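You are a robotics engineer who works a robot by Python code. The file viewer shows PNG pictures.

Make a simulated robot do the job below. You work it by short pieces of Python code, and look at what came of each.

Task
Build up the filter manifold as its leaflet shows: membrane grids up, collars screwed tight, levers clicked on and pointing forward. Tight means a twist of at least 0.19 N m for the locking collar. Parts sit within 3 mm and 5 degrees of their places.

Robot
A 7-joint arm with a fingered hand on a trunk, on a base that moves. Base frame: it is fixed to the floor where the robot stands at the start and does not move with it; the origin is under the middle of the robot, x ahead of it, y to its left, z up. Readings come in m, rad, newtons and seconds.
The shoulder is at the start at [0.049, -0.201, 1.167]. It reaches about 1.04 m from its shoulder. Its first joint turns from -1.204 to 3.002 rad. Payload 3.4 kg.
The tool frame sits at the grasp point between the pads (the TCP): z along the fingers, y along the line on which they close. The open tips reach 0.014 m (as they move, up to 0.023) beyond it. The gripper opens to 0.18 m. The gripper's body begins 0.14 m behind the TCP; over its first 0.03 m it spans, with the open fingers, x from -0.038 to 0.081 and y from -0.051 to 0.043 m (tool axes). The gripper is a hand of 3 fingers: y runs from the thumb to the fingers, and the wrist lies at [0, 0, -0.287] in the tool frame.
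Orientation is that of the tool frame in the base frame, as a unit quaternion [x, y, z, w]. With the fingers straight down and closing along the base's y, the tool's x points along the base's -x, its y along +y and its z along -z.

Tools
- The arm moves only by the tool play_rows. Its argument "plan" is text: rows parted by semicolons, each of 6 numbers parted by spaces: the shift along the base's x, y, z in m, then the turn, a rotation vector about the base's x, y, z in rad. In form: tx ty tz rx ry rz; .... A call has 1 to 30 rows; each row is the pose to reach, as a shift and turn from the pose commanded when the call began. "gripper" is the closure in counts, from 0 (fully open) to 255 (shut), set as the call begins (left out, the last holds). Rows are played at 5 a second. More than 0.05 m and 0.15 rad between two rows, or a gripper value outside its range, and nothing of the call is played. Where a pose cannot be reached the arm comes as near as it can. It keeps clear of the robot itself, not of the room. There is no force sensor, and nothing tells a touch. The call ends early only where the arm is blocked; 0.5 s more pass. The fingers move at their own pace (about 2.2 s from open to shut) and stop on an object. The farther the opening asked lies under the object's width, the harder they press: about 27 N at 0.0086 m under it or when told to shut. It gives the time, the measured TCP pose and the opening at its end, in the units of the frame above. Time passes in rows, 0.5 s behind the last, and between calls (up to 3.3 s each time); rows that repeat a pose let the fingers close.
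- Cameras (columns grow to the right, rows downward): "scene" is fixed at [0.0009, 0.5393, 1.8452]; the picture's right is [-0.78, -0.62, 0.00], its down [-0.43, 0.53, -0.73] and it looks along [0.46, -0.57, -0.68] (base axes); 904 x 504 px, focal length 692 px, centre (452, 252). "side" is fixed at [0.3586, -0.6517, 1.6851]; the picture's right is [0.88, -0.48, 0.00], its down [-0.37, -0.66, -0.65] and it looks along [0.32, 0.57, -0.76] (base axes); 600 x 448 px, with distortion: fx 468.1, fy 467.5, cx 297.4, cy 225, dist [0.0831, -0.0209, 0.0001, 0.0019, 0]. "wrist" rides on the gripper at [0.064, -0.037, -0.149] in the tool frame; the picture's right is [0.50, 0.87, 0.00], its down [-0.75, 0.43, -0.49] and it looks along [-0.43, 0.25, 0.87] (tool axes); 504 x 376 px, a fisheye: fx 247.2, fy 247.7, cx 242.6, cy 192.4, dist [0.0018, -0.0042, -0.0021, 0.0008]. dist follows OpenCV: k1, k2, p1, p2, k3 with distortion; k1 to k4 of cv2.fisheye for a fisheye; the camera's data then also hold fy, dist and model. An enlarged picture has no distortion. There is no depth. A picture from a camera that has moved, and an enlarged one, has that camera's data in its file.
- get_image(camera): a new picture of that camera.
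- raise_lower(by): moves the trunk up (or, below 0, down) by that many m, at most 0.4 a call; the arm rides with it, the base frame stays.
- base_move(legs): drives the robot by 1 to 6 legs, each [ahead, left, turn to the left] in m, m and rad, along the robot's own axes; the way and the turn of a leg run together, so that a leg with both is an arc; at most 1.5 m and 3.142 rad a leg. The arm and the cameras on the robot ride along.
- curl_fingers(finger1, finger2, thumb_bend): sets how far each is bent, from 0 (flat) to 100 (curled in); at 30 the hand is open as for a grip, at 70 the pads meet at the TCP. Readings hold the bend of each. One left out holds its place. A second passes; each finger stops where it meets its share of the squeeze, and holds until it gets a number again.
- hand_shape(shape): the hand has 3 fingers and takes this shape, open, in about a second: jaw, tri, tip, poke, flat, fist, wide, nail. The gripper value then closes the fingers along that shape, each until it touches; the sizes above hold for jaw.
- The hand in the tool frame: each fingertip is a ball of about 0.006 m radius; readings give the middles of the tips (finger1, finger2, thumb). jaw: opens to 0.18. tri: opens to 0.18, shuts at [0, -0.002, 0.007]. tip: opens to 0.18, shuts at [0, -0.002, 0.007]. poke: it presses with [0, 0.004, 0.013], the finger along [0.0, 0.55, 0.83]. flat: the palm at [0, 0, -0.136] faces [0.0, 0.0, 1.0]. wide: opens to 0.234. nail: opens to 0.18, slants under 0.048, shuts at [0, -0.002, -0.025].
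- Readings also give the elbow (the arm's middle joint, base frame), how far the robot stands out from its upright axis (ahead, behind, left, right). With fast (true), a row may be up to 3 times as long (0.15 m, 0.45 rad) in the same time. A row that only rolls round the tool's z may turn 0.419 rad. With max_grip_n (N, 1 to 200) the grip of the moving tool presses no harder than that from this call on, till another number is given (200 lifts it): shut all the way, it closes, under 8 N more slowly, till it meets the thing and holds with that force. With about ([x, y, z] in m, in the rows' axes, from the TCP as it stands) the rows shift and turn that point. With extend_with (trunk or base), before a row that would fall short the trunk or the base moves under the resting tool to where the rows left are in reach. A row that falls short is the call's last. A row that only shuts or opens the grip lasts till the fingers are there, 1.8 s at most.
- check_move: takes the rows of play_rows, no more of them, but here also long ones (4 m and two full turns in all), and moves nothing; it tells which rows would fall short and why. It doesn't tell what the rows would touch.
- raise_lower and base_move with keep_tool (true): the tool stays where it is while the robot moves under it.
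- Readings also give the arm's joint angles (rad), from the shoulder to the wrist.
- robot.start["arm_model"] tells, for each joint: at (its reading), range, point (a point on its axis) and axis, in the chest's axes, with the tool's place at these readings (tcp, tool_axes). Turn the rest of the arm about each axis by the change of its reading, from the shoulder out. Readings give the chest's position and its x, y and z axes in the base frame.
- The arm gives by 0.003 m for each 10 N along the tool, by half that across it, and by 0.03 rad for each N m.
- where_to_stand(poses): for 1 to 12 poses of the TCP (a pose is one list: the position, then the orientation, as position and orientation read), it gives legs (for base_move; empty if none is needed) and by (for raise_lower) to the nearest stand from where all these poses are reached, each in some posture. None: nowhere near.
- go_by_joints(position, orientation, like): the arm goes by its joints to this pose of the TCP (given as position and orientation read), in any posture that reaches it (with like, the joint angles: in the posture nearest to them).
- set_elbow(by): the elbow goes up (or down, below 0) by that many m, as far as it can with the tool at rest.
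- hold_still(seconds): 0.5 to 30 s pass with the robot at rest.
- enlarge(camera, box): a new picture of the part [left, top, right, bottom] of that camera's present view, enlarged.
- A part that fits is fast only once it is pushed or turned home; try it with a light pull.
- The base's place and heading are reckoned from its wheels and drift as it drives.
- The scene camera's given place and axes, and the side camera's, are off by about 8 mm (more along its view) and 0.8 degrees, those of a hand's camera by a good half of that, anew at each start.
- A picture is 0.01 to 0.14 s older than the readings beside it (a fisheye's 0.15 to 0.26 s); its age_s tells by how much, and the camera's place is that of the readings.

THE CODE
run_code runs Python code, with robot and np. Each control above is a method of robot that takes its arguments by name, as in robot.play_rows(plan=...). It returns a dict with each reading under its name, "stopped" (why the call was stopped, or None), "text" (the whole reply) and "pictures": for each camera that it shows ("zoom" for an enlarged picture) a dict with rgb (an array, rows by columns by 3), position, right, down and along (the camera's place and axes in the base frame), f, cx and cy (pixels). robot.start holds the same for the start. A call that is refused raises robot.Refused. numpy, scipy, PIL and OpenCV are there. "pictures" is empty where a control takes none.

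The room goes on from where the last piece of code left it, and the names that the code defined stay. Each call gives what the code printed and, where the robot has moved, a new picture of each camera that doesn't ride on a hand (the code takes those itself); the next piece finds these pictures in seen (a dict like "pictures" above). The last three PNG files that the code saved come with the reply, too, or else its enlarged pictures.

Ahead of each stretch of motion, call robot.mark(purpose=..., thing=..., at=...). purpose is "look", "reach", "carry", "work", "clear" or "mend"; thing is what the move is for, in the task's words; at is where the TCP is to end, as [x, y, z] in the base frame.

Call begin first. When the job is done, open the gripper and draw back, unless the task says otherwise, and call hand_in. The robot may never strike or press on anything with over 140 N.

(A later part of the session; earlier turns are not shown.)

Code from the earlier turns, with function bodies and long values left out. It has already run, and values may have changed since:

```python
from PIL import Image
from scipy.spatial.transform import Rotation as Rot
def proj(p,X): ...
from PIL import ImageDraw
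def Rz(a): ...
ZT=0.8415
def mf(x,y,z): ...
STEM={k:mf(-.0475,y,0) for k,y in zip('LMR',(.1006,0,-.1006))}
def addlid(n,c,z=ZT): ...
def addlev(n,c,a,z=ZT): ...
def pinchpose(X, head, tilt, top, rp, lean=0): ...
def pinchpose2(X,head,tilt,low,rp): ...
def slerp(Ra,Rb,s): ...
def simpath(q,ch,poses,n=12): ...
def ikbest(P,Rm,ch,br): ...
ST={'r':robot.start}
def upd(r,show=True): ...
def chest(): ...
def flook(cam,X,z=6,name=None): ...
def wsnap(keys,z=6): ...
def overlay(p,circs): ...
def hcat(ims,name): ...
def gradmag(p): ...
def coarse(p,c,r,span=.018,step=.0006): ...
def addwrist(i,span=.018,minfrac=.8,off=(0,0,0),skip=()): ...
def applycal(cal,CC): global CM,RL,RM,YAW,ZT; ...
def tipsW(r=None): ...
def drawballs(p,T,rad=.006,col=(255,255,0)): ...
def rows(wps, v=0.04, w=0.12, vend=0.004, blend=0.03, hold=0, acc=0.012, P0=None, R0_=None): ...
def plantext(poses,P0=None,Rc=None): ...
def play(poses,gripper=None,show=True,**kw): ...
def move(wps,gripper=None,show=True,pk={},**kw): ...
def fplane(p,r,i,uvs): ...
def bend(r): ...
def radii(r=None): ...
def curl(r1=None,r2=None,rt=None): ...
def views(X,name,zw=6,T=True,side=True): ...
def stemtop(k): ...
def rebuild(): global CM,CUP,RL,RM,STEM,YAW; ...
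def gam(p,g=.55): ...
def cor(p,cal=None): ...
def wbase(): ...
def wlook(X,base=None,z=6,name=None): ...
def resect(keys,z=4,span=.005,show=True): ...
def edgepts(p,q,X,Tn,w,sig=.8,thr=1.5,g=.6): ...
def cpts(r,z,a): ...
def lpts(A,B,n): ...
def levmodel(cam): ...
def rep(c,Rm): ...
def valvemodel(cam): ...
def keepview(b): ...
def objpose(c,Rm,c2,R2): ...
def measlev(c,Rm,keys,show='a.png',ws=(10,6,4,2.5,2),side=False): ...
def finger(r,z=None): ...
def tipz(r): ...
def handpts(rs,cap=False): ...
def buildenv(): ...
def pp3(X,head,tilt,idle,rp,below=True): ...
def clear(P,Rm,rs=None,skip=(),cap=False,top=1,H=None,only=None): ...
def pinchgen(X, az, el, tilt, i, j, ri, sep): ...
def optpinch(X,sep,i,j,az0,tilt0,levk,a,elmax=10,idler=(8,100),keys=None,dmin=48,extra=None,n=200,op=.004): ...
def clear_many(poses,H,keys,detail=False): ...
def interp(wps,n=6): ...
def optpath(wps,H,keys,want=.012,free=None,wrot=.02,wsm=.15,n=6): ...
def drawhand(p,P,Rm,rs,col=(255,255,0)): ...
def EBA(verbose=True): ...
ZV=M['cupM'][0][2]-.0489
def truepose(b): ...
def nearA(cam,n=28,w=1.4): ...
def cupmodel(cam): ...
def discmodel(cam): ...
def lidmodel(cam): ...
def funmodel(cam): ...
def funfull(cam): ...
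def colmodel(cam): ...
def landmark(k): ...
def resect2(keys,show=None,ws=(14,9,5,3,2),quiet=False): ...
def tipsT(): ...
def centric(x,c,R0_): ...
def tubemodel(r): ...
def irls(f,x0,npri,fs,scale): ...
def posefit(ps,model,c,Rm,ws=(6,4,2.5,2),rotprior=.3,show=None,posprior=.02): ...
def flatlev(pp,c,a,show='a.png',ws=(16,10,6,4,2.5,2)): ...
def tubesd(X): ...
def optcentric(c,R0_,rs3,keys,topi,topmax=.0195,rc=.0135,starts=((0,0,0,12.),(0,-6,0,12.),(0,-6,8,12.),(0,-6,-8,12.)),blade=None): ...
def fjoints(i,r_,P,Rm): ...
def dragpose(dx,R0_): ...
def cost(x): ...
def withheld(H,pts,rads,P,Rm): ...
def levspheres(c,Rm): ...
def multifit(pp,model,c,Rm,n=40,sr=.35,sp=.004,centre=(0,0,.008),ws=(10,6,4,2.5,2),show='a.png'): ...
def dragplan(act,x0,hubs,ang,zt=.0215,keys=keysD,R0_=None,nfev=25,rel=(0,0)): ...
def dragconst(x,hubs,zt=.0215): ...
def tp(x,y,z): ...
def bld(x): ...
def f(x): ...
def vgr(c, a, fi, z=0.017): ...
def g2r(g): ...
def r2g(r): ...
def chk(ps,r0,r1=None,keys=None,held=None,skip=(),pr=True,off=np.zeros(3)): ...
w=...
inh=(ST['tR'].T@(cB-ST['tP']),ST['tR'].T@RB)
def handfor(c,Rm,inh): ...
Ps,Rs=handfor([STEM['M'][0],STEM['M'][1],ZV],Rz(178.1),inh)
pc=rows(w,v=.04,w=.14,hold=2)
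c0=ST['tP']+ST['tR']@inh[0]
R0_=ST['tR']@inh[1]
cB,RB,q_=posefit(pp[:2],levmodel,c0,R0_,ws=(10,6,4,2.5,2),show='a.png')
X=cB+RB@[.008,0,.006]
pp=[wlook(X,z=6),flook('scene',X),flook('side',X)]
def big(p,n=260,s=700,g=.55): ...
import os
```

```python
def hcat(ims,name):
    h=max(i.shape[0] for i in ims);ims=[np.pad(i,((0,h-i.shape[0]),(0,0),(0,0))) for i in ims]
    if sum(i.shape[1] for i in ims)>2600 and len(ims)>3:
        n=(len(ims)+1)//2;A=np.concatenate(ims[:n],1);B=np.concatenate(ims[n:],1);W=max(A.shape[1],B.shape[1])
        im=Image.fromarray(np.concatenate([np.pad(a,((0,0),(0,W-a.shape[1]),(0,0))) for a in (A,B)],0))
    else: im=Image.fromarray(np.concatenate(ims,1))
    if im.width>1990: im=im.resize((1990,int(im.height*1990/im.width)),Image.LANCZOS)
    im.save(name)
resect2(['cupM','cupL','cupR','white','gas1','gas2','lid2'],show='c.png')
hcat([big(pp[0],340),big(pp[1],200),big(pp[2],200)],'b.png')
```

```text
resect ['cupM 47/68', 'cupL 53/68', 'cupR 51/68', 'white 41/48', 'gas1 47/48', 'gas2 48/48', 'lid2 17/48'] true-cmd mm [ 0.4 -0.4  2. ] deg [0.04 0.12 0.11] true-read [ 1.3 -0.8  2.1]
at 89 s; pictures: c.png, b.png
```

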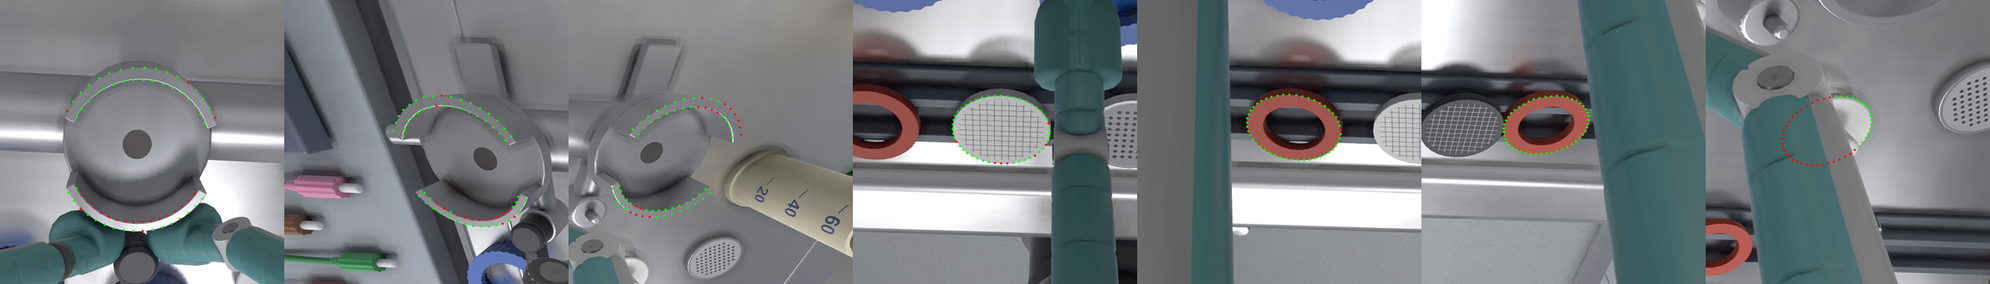

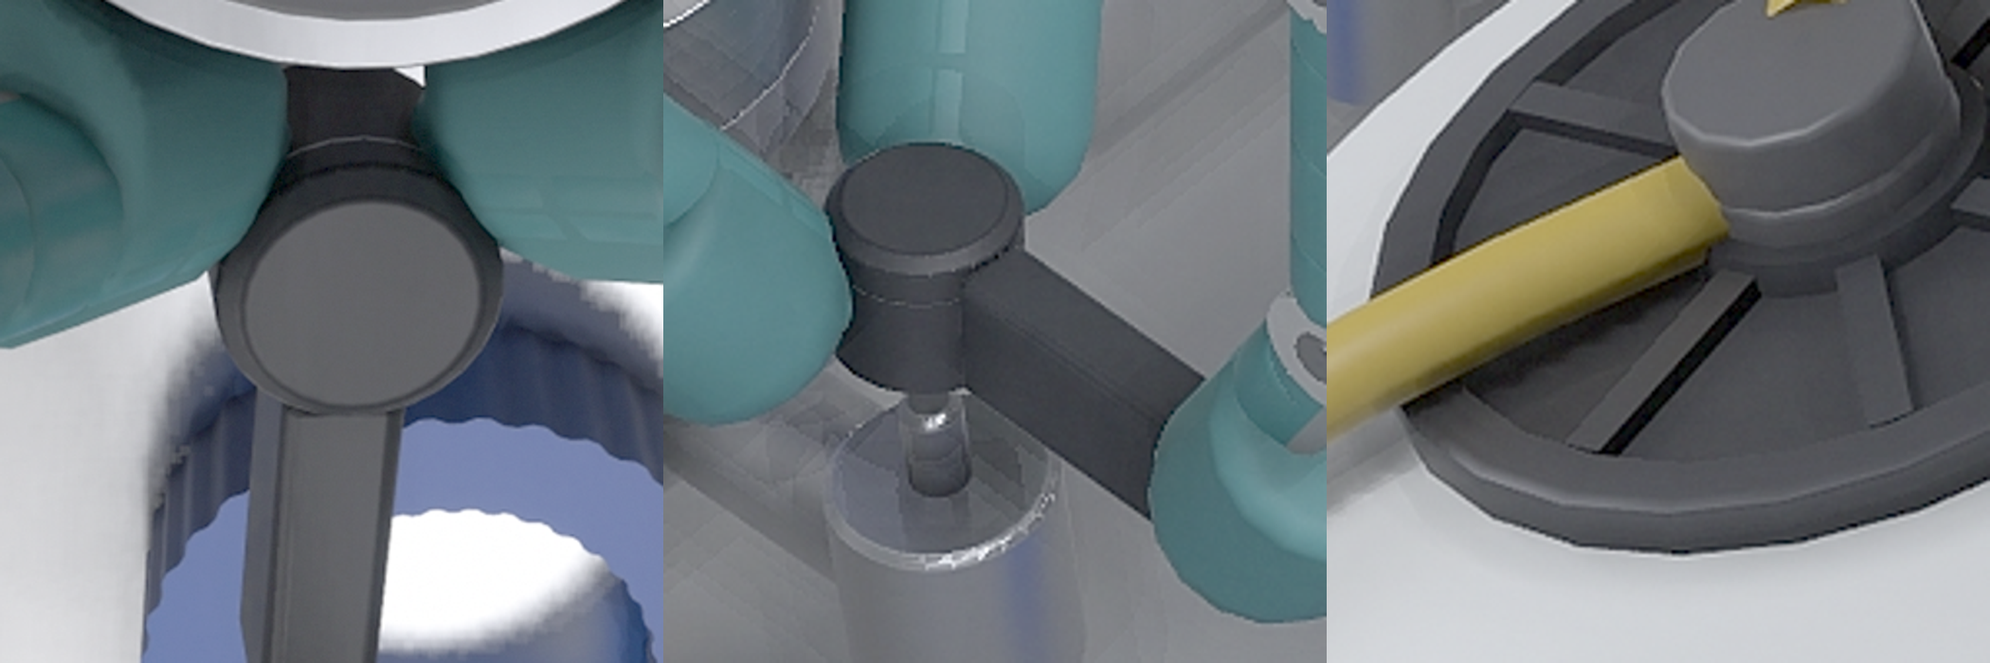

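```python
cB,RB,q_=posefit(pp[:2],levmodel,cB,RB,ws=(4,2.5,2));print(rep(cB,RB),q_)
tg=np.array([STEM['M'][0],STEM['M'][1],ZV+.0125])
P1,R1=objpose(cB,RB,tg,Rz(178.1));print(chk([(P1,R1),(P1-[0,0,.019],R1)],[.012,.042,.009],skip=('levB','valveM')))
move([(P1,R1)],v=.01,w=.05,hold=2)
inh=(ST['tR'].T@(cB-ST['tP']),ST['tR'].T@RB)
def meas_held(model,keys,rad=.008,ws=(8,5,3,2),cams=('wrist','scene'),show='a.png',rel=[.008,0,.006],**kw):
    global inh
    resect2(keys);c0=ST['tP']+ST['tR']@inh[0];R0_=ST['tR']@inh[1];X=c0+R0_@rel
    pp=[wlook(X,z=6) if c=='wrist' else flook(c,X) for c in cams]
    c,Rm,q_=posefit(pp,model,c0,R0_,ws=ws,show=show,**kw);inh=(ST['tR'].T@(c-ST['tP']),ST['tR'].T@Rm)
    print(rep(c,Rm),q_,'in hand',inh[0]);return c,Rm,pp
cB,RB,pp=meas_held(levmodel,['cupM','cupL','cupR','white','gas1','gas2'])
print('to stem mm',(cB-STEM['M'])*1000)
hcat([big(pp[0],340),big(pp[1],200)],'b.png')
```

```text
c [ 0.6853 -0.0184  0.9214] yaw 177.3 tilt(axis xy deg) [-0.5 -7.1] (153, 0.75)
2 cupM f0c | 2 cupM f0b
(1.9, 'cupM', 'f0b')
t 90.6 stop None P [ 0.6882 -0.0128  0.9309] open 0.0049 bend [67.0, 54.0, 69.0] q [2.01, 0.19, -1.91, 1.32, -1.23, 1.51, -0.02] | err mm [-0.6  0.2  0.3] deg [-0.01  0.19 -0.18]
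resect ['cupM 45/68', 'cupL 49/68', 'cupR 54/68', 'white 41/48', 'gas1 38/48', 'gas2 48/48'] true-cmd mm [ 0.4 -1.4  0.5] deg [ 0.14  0.4  -0.17] true-read [ 1.  -1.6  0.2]
c [ 0.6859 -0.0173  0.915 ] yaw 177.4 tilt(axis xy deg) [1.4 0.1] (144, 0.81) in hand [-0.0019  0.0023  0.0164]
to stem mm [ 0.0027 -0.0414  3.2332]
at 91 s; pictures: scene, side, a.png, b.png
```

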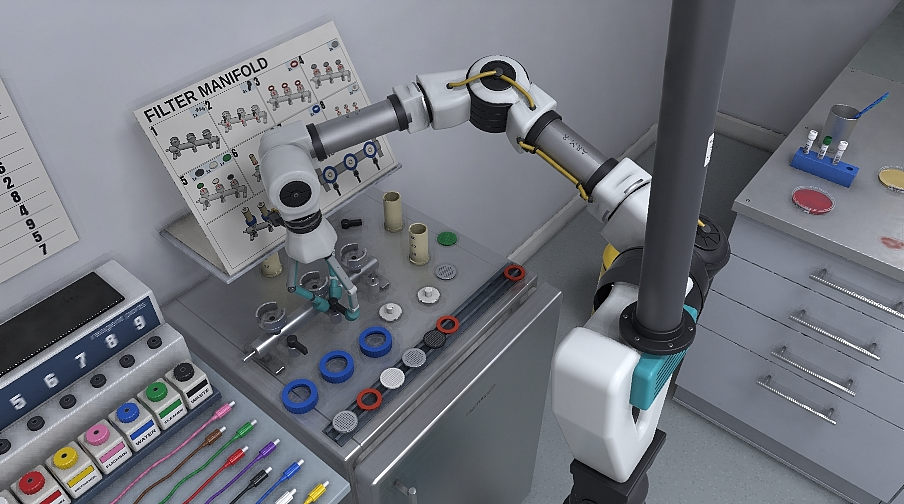

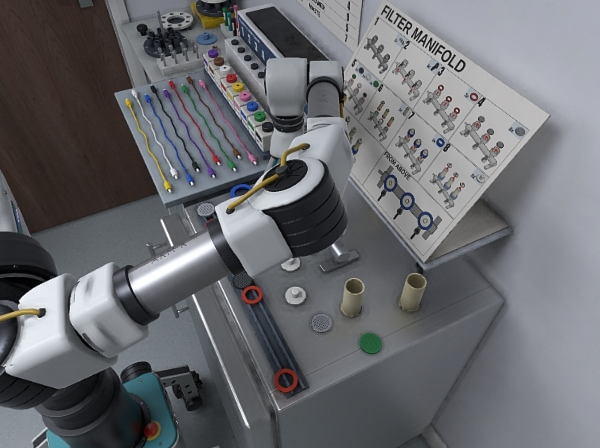

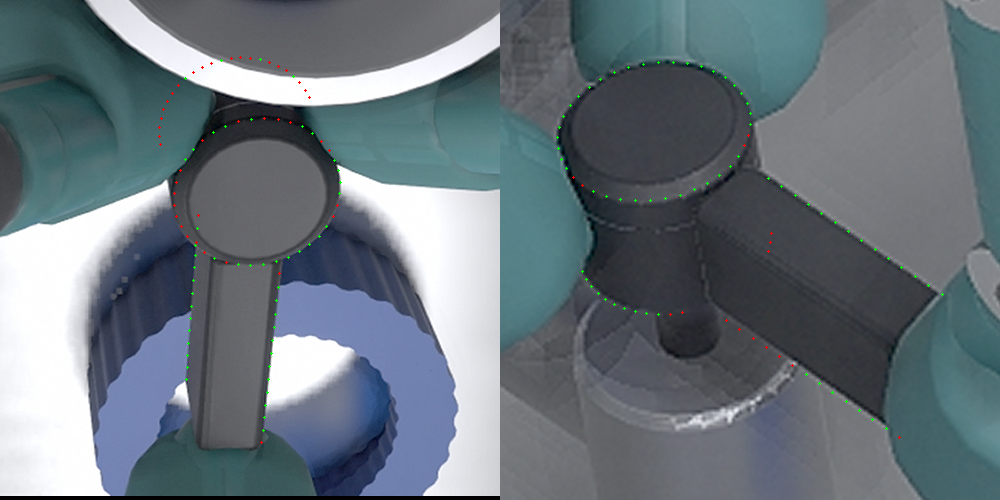

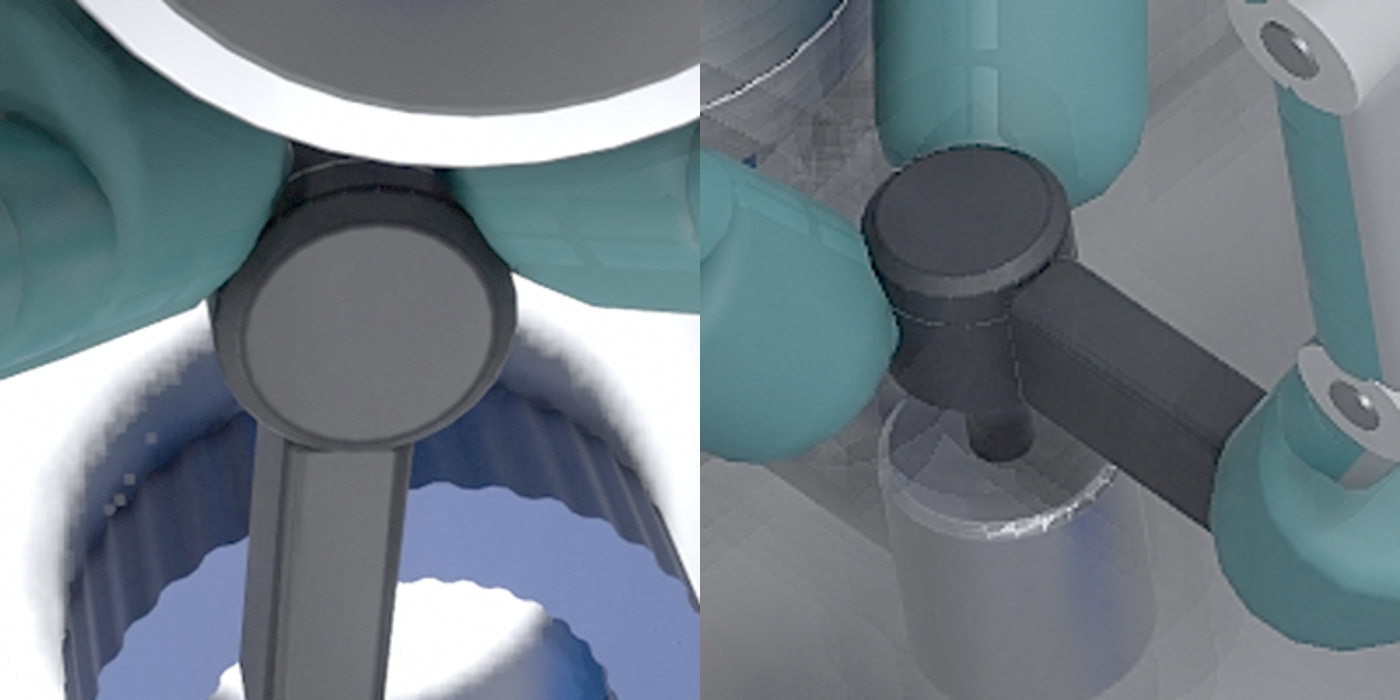

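```python
cv,Rv,q_=posefit([pp[1]],valvemodel,np.array([STEM['M'][0],STEM['M'][1],ZV]),np.eye(3),ws=(5,3,2),rotprior=1e-4,posprior=np.array([.02,.02,1e-5]),show='a.png');print(cv-STEM['M'],q_)
q=cor(pp[1]);im=Image.fromarray(gam(pp[1],.55));k=4;u0,v0=proj(q,np.array([*STEM['M'][:2],ZV+.01]))[0];im=im.crop((int(u0)-100,int(v0)-100,int(u0)+100,int(v0)+100)).resize((800,800),Image.BICUBIC);d=ImageDraw.Draw(im)
def circ(c,r,n=48): a=np.linspace(0,2*np.pi,n,endpoint=False);return np.array(c)+np.c_[r*np.cos(a),r*np.sin(a),0*a]
for c,r,col in (([*STEM['M'][:2],ZV],.003,'lime'),([*STEM['M'][:2],ZV-.0007],.0104,'lime'),(cB,.0088,'yellow'),(cB,.003,'yellow'),(STEM['M'],.003,'red')):
    for u,v in (proj(q,circ(c,r))-[int(u0)-100,int(v0)-100]+.5)*k: d.ellipse([u-1,v-1,u+1,v+1],fill=col)
im.save('b.png')
```

```text
[ 0.0002 -0.0001 -0.0093] (31, 0.68)
at 91 s; pictures: a.png, b.png
```

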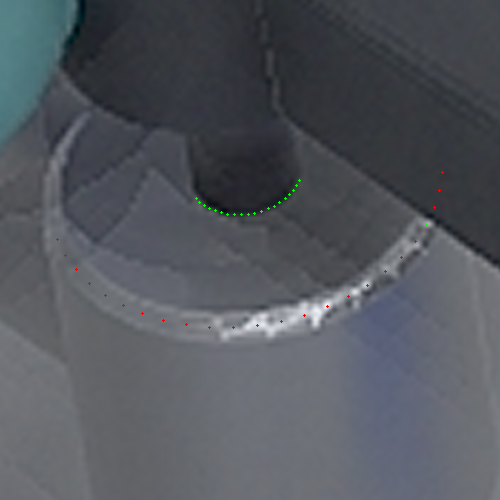

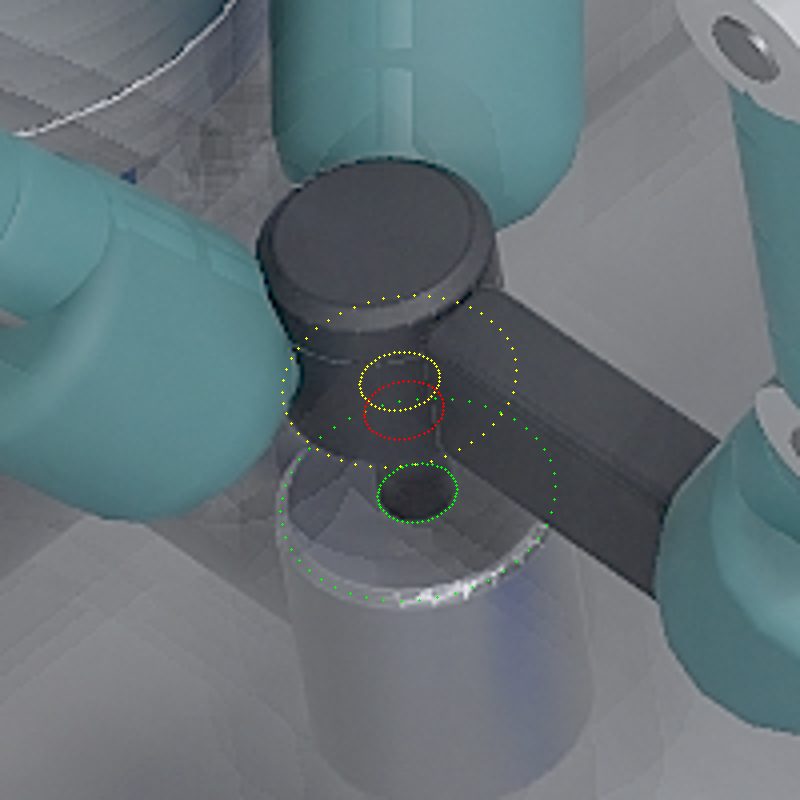

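```python
robot.mark(purpose='work',thing='second lever, press it onto the middle stem',at=[float(v) for v in ST['cP']-[0,0,.0125]])
Z0=ST['cP'].copy()-[0,0,cB[2]-ZV];Rh=Rot.from_rotvec([0,-np.radians(.7),0]).as_matrix()@ST['cR']
move([(Z0+[0,0,.002],ST['cR'])],v=.003,acc=.003,vend=.002,hold=2)
cB,RB,pp=meas_held(levmodel,['cupM','cupL','cupR','white','gas1','gas2'])
print('to stem mm',(cB-[*STEM['M'][:2],ZV])*1000,radii())
```

```text
t 91.9 stop None P [ 0.6905 -0.0147  0.9211] open 0.0049 bend [67.0, 54.0, 69.0] q [2.0, 0.19, -1.92, 1.32, -1.24, 1.5, -0.02] | err mm [ 1.7 -1.7  1. ] deg [ 0.08  0.05 -0.18]
resect ['cupM 48/68', 'cupL 52/68', 'cupR 53/68', 'white 44/48', 'gas1 35/48', 'gas2 48/48'] true-cmd mm [ 1.6 -2.9  1.3] deg [ 0.05  0.29 -0.09] true-read [-0.1 -1.2  0.3]
c [ 0.6865 -0.0178  0.9039] yaw 177.3 tilt(axis xy deg) [ 0.2 -0.3] (132, 0.83) in hand [-0.0031  0.0016  0.0177]
to stem mm [ 0.5929 -0.564   1.4724] (array([0.0118, 0.0408, 0.0086]), array([0.0089, 0.0079, 0.0073]))
at 92 s; pictures: scene, side, a.png
```

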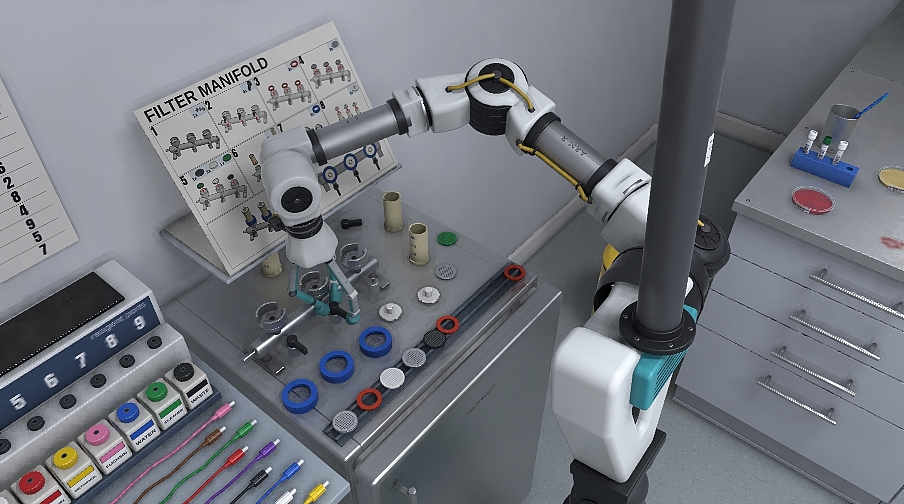

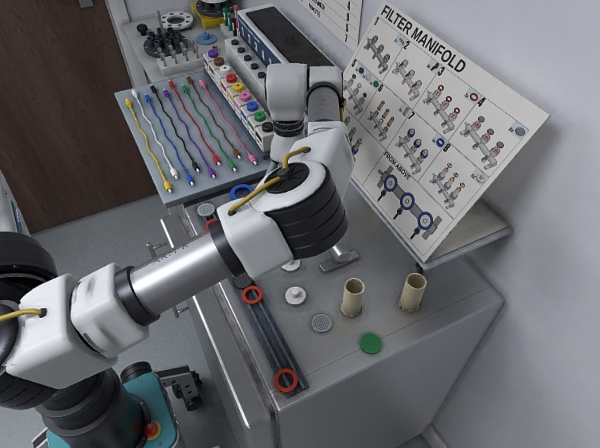

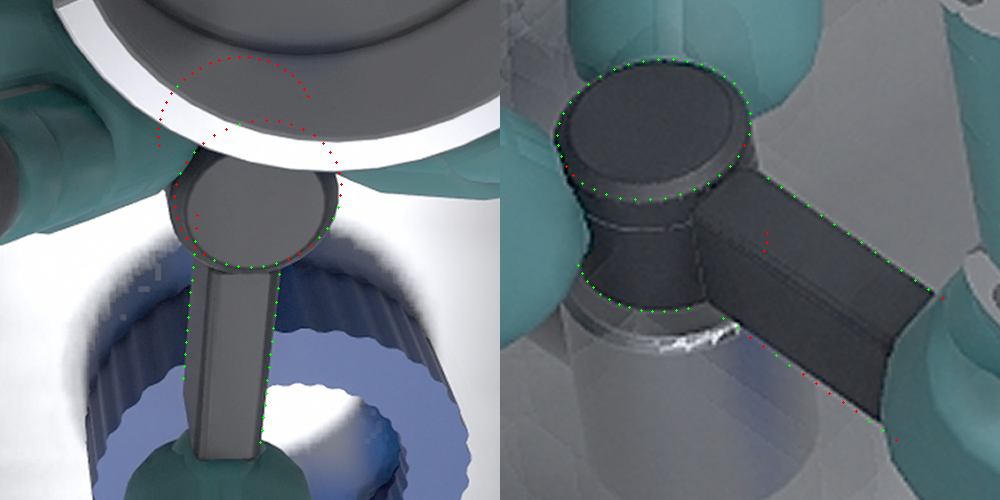

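```python
Zs=Z0+[-.0006,.0006,0]
move([(Zs+[0,0,-.008],ST['cR'])],v=.004,acc=.003,vend=.002,hold=1)
print(radii());zp=ST['P'][2]
def levz(S,a=178):
    c=np.array([*STEM[S][:2],ZV]);p=flook('scene',c+[-.008,0,.006]);o=posefit([p],levmodel,c,Rz(a),ws=(8,5,3,2),posprior=np.array([2e-4,2e-4,.02]),rotprior=np.array([.02,.02,.2]),show='a.png');print('lever over seat mm',round((o[0][2]-ZV)*1000,1),rep(*o[:2]),o[2]);return p
pA=levz('M')
move([(Zs+[0,0,.002],ST['cR'])],v=.004,acc=.003,vend=.002,hold=1)
print(radii());pB=levz('M');hcat([big(pA,200),big(pB,200)],'b.png')
```

```text
t 93.5 stop None P [ 0.6874 -0.0126  0.9147] open 0.002 bend [68.0, 54.0, 69.0] q [1.98, 0.19, -1.92, 1.32, -1.24, 1.49, -0.02] | err mm [-0.8 -0.2  4.6] deg [ 0.02  0.29 -0.33]
(array([0.0109, 0.0418, 0.0099]), array([0.0082, 0.0069, 0.0086]))
lever over seat mm -0.3 c [ 0.6858 -0.0173  0.9022] yaw 178.3 tilt(axis xy deg) [-0.1  0.2] (76, 0.86)
t 94.8 stop None P [ 0.6902 -0.0119  0.9203] open 0.0038 bend [67.0, 54.0, 69.0] q [1.99, 0.19, -1.91, 1.32, -1.24, 1.5, -0.02] | err mm [2.  0.5 0.2] deg [-0.04  0.08 -0.21]
(array([0.0128, 0.0424, 0.0082]), array([0.008 , 0.0064, 0.0071]))
lever over seat mm -0.1 c [ 0.6858 -0.0173  0.9024] yaw 170.3 tilt(axis xy deg) [-0.3 -1.4] (48, 0.58)
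at 95 s; pictures: scene, side, a.png, b.png
```

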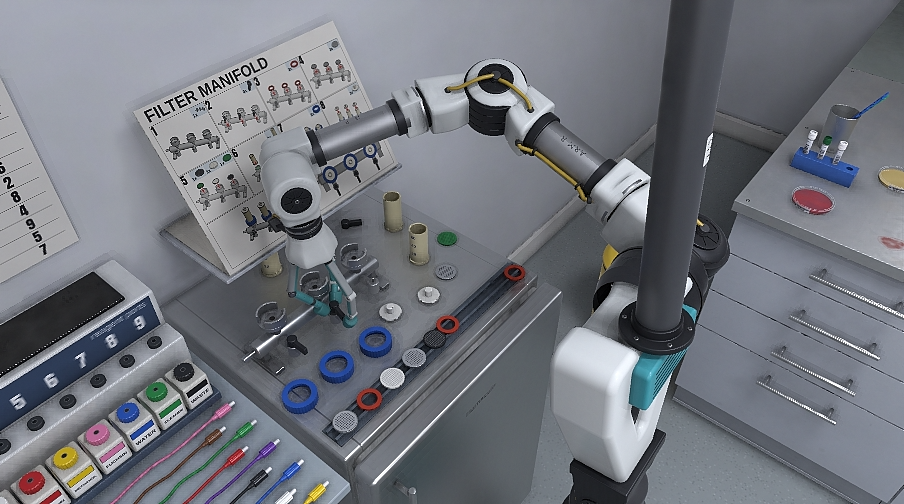

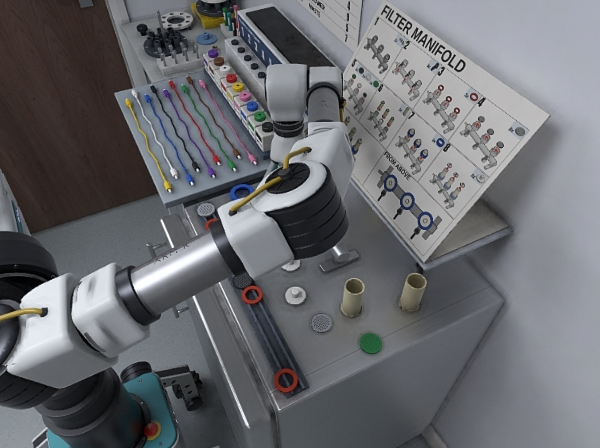

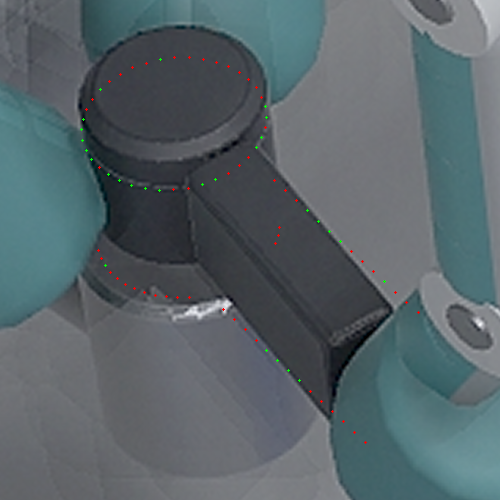

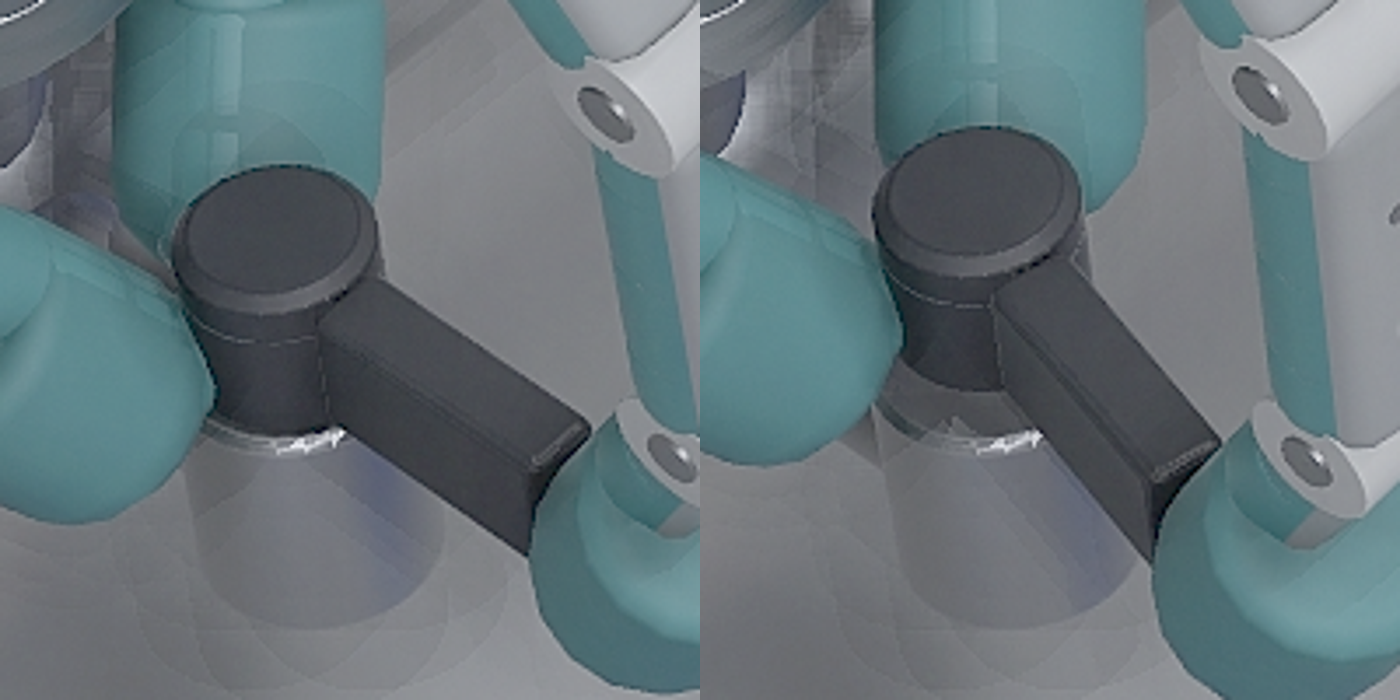

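```python
resect2(['cupM','cupL','cupR','white','gas1','gas2'])
c=np.array([*STEM['M'][:2],ZV+.004]);pp=[wlook(c+[-.012,0,.008],z=5),flook('scene',c+[-.008,0,.006])]
cB,RB,q_=posefit(pp[1:],levmodel,c,Rz(166),ws=(8,5,3,2),posprior=np.array([2e-4,2e-4,.02]),rotprior=np.array([.02,.02,.2]),show='a.png');print(rep(cB,RB),q_,cB[2]-ZV)
Image.fromarray(gam(pp[0],.55)).resize((1008,752)).save('b.png');print(tipsT()-cB, ST['cP']-Zs)
```

```text
resect ['cupM 47/68', 'cupL 52/68', 'cupR 52/68', 'white 37/48', 'gas1 36/48', 'gas2 48/48'] true-cmd mm [ 4.  -1.2  0.1] deg [-0.12  0.23 -0.07] true-read [ 2.  -1.7 -0.1]
c [ 0.6857 -0.0176  0.9072] yaw 165.0 tilt(axis xy deg) [-1.4 -0.3] (77, 0.91) 0.0047115507431634285
[[ 0.0116 -0.0086  0.0063]
 [-0.0361  0.0096  0.007 ]
 [ 0.0097  0.0106  0.0051]] [0.    0.    0.002]
at 95 s; pictures: a.png, b.png
```

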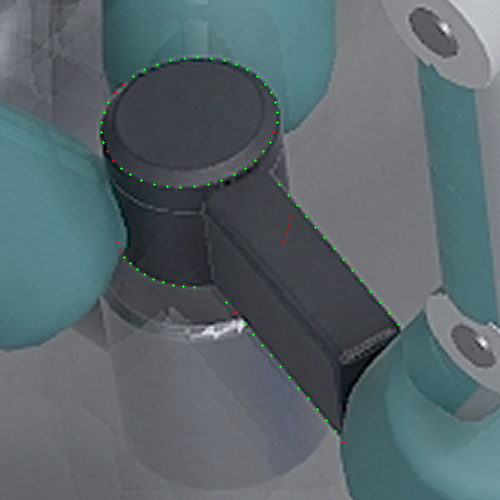

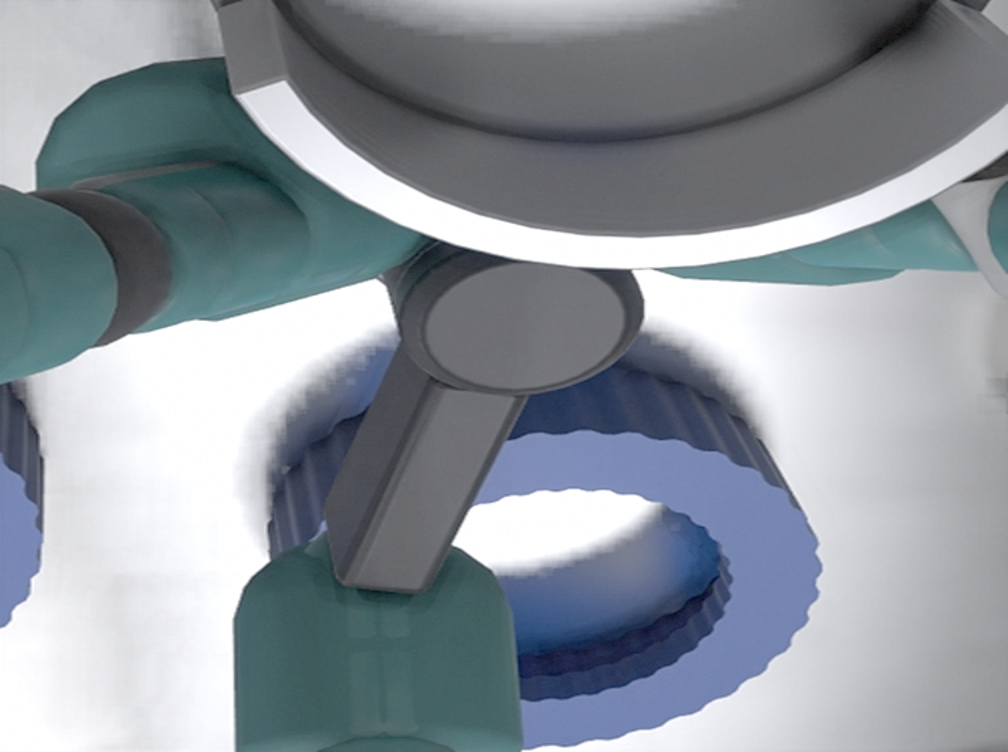

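```python
robot.mark(purpose='mend',thing='second lever (not clicked, turned in the grip): seat it straight again',at=[float(v) for v in ST['cP']-[0,0,.005]])
move([(ST['cP']+[-.001,-.0005,-.0052],ST['cR'])],v=.002,acc=.002,vend=.002,hold=1,pk=dict(max_grip_n=3))
print(radii(),ST['r']['fingertips'])
pB=levz('M',172)
```

```text
t 95.7 stop None P [ 0.689  -0.0116  0.9162] open 0.0056 bend [66.0, 54.0, 69.0] q [1.99, 0.19, -1.92, 1.33, -1.24, 1.49, -0.01] | err mm [1.8 1.3 1.3] deg [-0.04  0.08 -0.21]
(array([0.0142, 0.0426, 0.009 ]), array([0.0086, 0.007 , 0.0083])) [[0.0122, 0.0073, 0.0086], [-0.0409, 0.0143, 0.007], [0.0001, -0.009, 0.0083]]
lever over seat mm 2.7 c [ 0.6857 -0.0175  0.9051] yaw 165.5 tilt(axis xy deg) [-1.5  1.6] (75, 0.97)
at 96 s; pictures: scene, side, a.png
```

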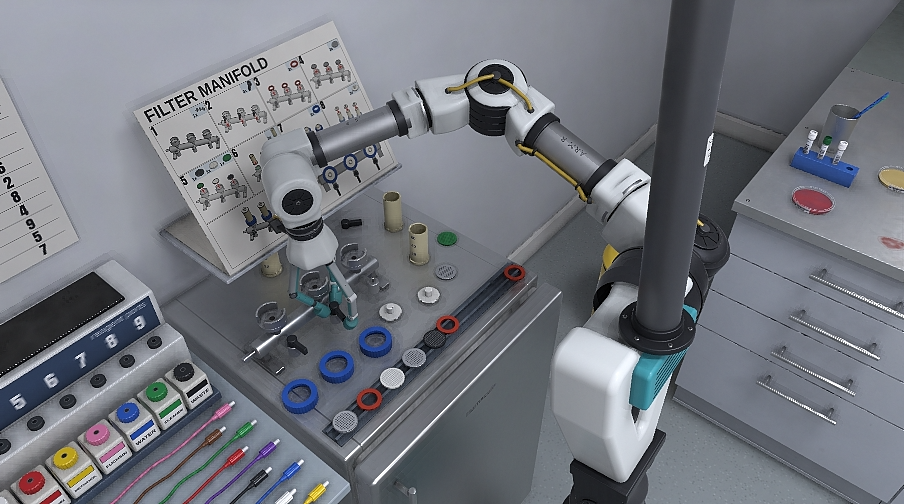

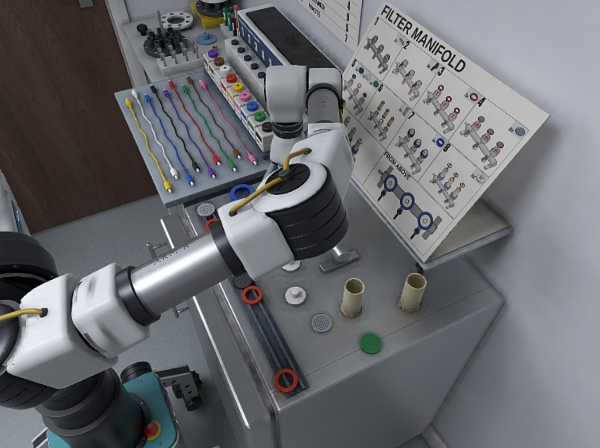

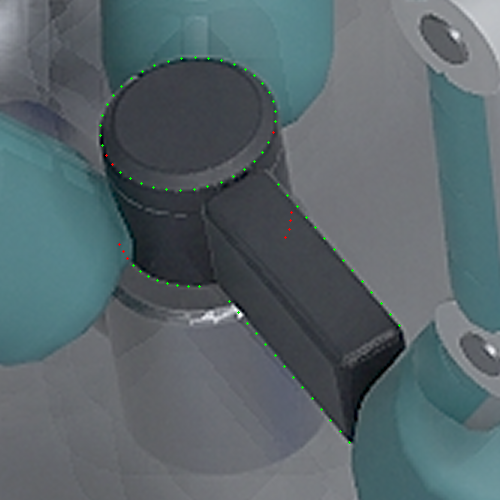

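```python
resect2(['cupM','cupL','cupR','white','gas1','gas2'])
for r1 in (.014,.017,.021): print(r1,clear(ST['tP'],ST['tR'],[r1,.047,.018],skip=('levB',),top=3))
for a in (165,170,178):
  for fi in (1,2):
    rs=[.019]*3;rs[fi]=.046;P,Rm=vgr(STEM['M'],a,fi,z=ZV-ZT+.02);print(a,fi,clear(P,Rm,rs,skip=('levB',),top=2))
```

```text
resect ['cupM 46/68', 'cupL 52/68', 'cupR 54/68', 'white 39/48', 'gas1 36/48', 'gas2 48/48'] true-cmd mm [ 2.7 -1.3  3.1] deg [-0.1   0.22 -0.19] true-read [ 0.9 -2.6  1.8]
0.014 [(0.00242, 'cupM', 'f0c'), (0.00472, 'valveM', 'f0c'), (0.01582, 'cupL', 'f2b')]
0.017 [(0.00286, 'cupM', 'f0c'), (0.00635, 'valveM', 'f0c'), (0.01582, 'cupL', 'f2b')]
0.021 [(0.00319, 'cupM', 'f0c'), (0.00705, 'valveM', 'f2c'), (0.01582, 'cupL', 'f2b')]
165 1 [(0.00283, 'cupM', 'f2c'), (0.00953, 'valveM', 'f0c')]
165 2 [(0.00283, 'cupM', 'f0c'), (0.00953, 'valveM', 'f1c')]
170 1 [(0.00549, 'cupM', 'f2c'), (0.00953, 'valveM', 'f2c')]
170 2 [(0.00549, 'cupM', 'f0c'), (0.00953, 'valveM', 'f0c')]
178 1 [(0.00953, 'valveM', 'f0c'), (0.00971, 'cupM', 'f2c')]
178 2 [(0.00953, 'valveM', 'f1c'), (0.00971, 'cupM', 'f0c')]
at 96 s; pictures: 684_zoom.png, 685_zoom.png, 686_zoom.png
```

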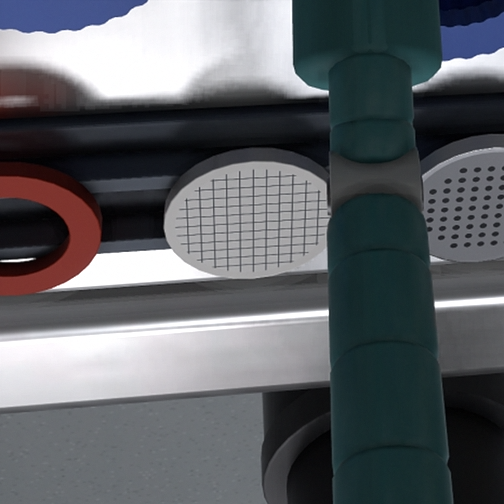

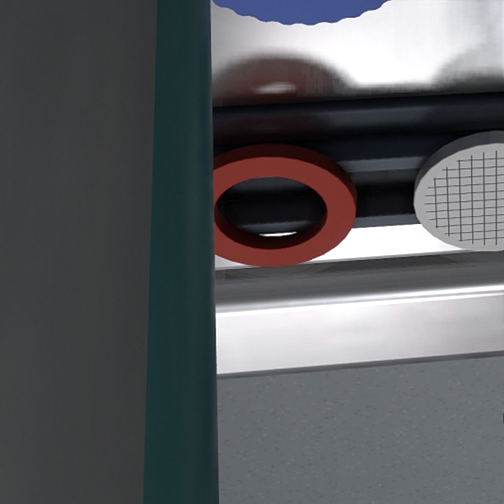

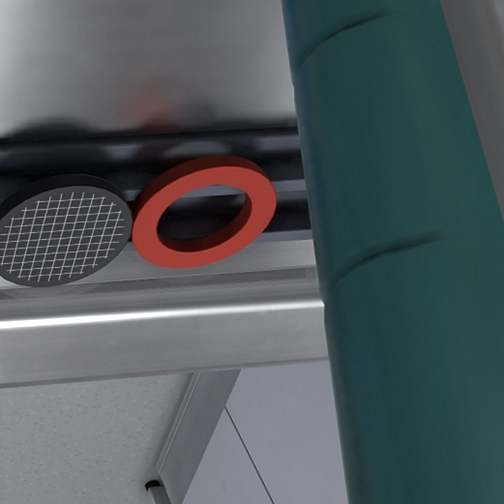

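```python
curl(.020,.048,.020);print(ST['r']['fingertips'])
pB=levz('M',168)
```

```text
t 97.0 stop None P [ 0.6874 -0.0131  0.9148] open 0.0174 bend [64.0, 51.0, 65.0] q [1.99, 0.2, -1.92, 1.33, -1.24, 1.49, -0.01] | err mm [ 0.2 -0.2 -0.1] deg [-0.01  0.2  -0.07]
{'finger1': 64.0, 'finger2': 51.5, 'thumb_bend': 64.0} (array([0.0197, 0.0481, 0.0179]), array([0.0071, 0.0081, 0.0077]))
[[0.0168, 0.0103, 0.0071], [-0.044, 0.0199, 0.0081], [-0.0004, -0.0179, 0.0077]]
lever over seat mm 1.5 c [ 0.6859 -0.0173  0.904 ] yaw 164.9 tilt(axis xy deg) [-3.1  0.2] (66, 0.77)
at 97 s; pictures: scene, side, a.png
```

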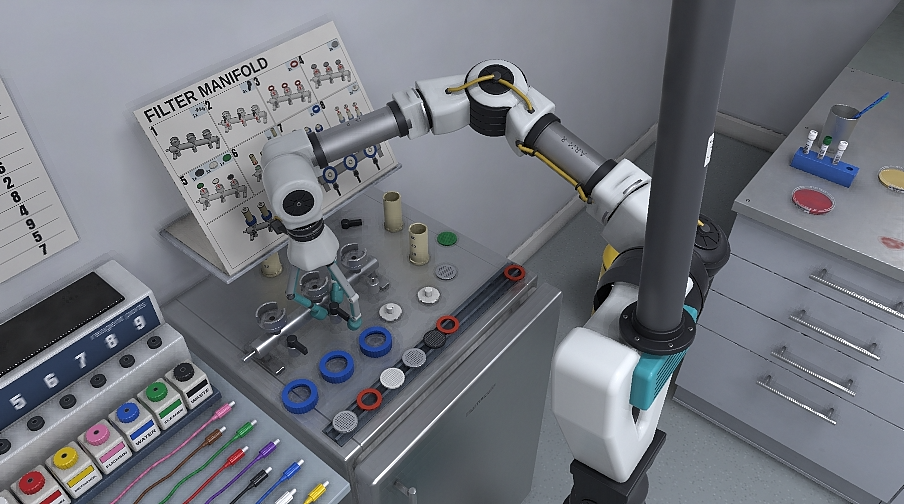

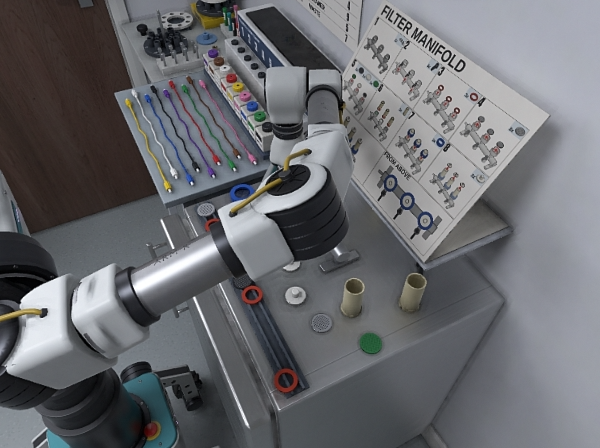

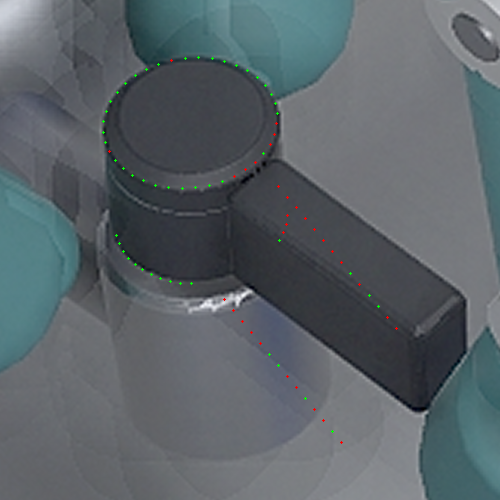

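```python
pB=levz('M',178)
resect2(['cupM','cupL','cupR','white','gas1','gas2'])
c=np.array([*STEM['M'][:2],ZV+.0015]);pp=[wlook(c+[-.012,0,.008],z=5),flook('scene',c+[-.008,0,.006])]
cB,RB,q_=posefit(pp,levmodel,c,Rz(178),ws=(8,5,3,2),show='b.png');print(rep(cB,RB),q_,cB[2]-ZV)
pL=levz('L',178);hcat([big(pB,200),big(pL,200)],'c.png')
```

```text
lever over seat mm 1.6 c [ 0.6858 -0.0173  0.9041] yaw 178.0 tilt(axis xy deg) [-3.2  0.5] (80, 0.91)
resect ['cupM 45/68', 'cupL 57/68', 'cupR 54/68', 'white 39/48', 'gas1 47/48', 'gas2 48/48'] true-cmd mm [ 0.5 -1.1 -0.3] deg [-0.01  0.42  0.03] true-read [ 0.3 -0.9 -0.2]
c [ 0.686  -0.0172  0.9041] yaw 178.7 tilt(axis xy deg) [-4.4 -0.5] (143, 0.76) 0.0016268607797936818
lever over seat mm -0.4 c [0.6891 0.0827 0.902 ] yaw 178.1 tilt(axis xy deg) [0.3 0. ] (79, 0.9)
at 97 s; pictures: b.png, a.png, c.png
```

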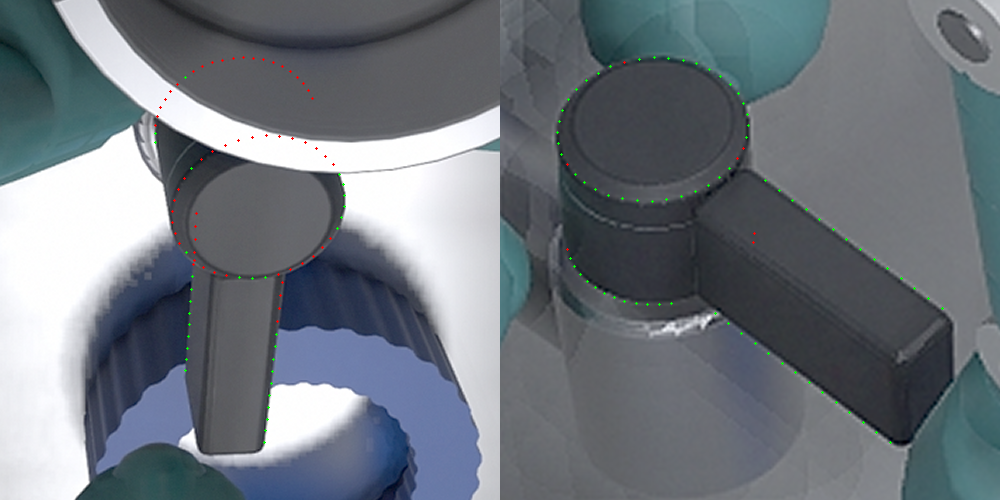

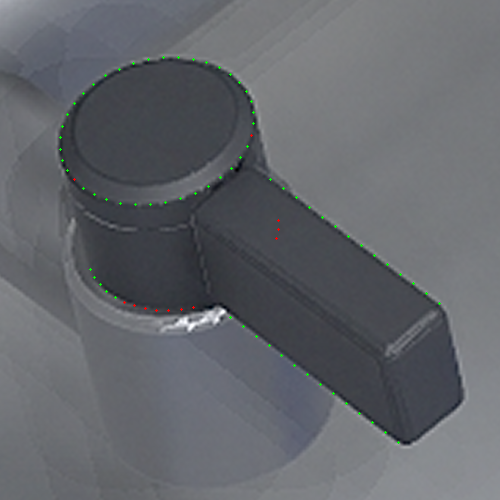

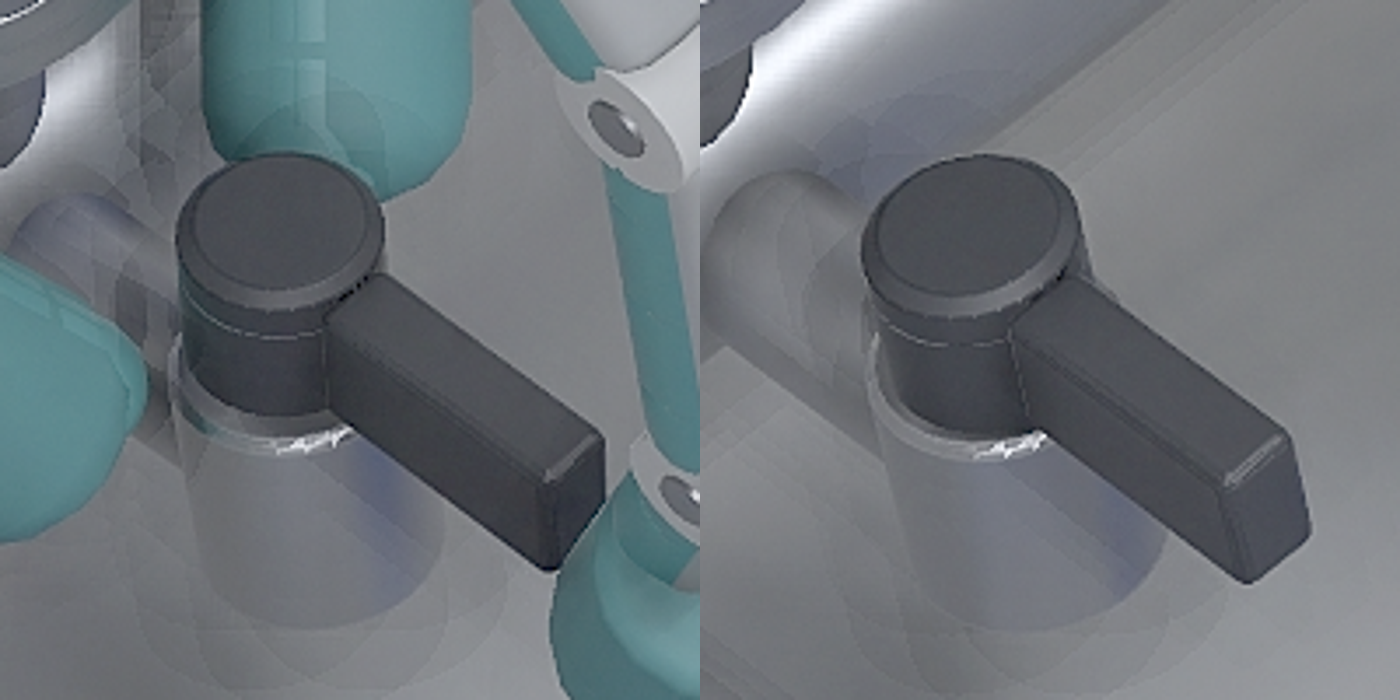

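```python
off=ST['tP']-ST['cP']
Pg,Rg=vgr(STEM['M'],178.1,1,z=ZV+.0016-ZT+.0185);print(Pg,off)
robot.mark(purpose='mend',thing='second lever (pulled free): grip it anew',at=[float(v) for v in Pg])
ps_=rows([(Pg-off,Rg)],v=.01,w=.05,hold=2);addlev('levB',STEM['M'],178,ZV+.0016);chk(ps_,[.0197,.048,.018],off=off)
play(ps_);print(ST['r']['fingertips'])
resect2(['cupM','cupL','cupR','white','gas1','gas2']);print(tipsT()-cB,ST['tP']-cB)
ps=views(cB+[-.01,0,.008],'b.png',zw=5)
```

```text
[ 0.6859 -0.0172  0.9226] [ 0.0005 -0.0011 -0.0003]
4 levB f0c | 4 levB f0c | 4 levB f2c | 3 levB f2c | 3 levB f2c | 3 levB f2c
t 98.7 stop None P [ 0.6861 -0.0165  0.9228] open 0.0192 bend [64.0, 51.0, 64.0] q [1.99, 0.3, -1.88, 1.42, -1.25, 1.41, 0.04] | err mm [ 0.7 -0.4 -0.1] deg [-0.11  0.03 -0.15]
[[0.0179, 0.0097, 0.0076], [-0.0425, 0.0252, 0.0089], [0.0, -0.0197, 0.0069]]
resect ['cupM 50/68', 'cupL 57/68', 'cupR 54/68', 'white 35/48', 'gas1 47/48', 'gas2 48/48'] true-cmd mm [ 2.  -1.   0.5] deg [-0.13  0.1  -0.05] true-read [ 1.3 -0.6  0.6]
[[ 0.0114 -0.0176  0.0117]
 [-0.048   0.0012  0.0105]
 [ 0.0118  0.0168  0.0124]] [0.0014 0.0001 0.0193]
at 99 s; pictures: scene, side, b.png
```

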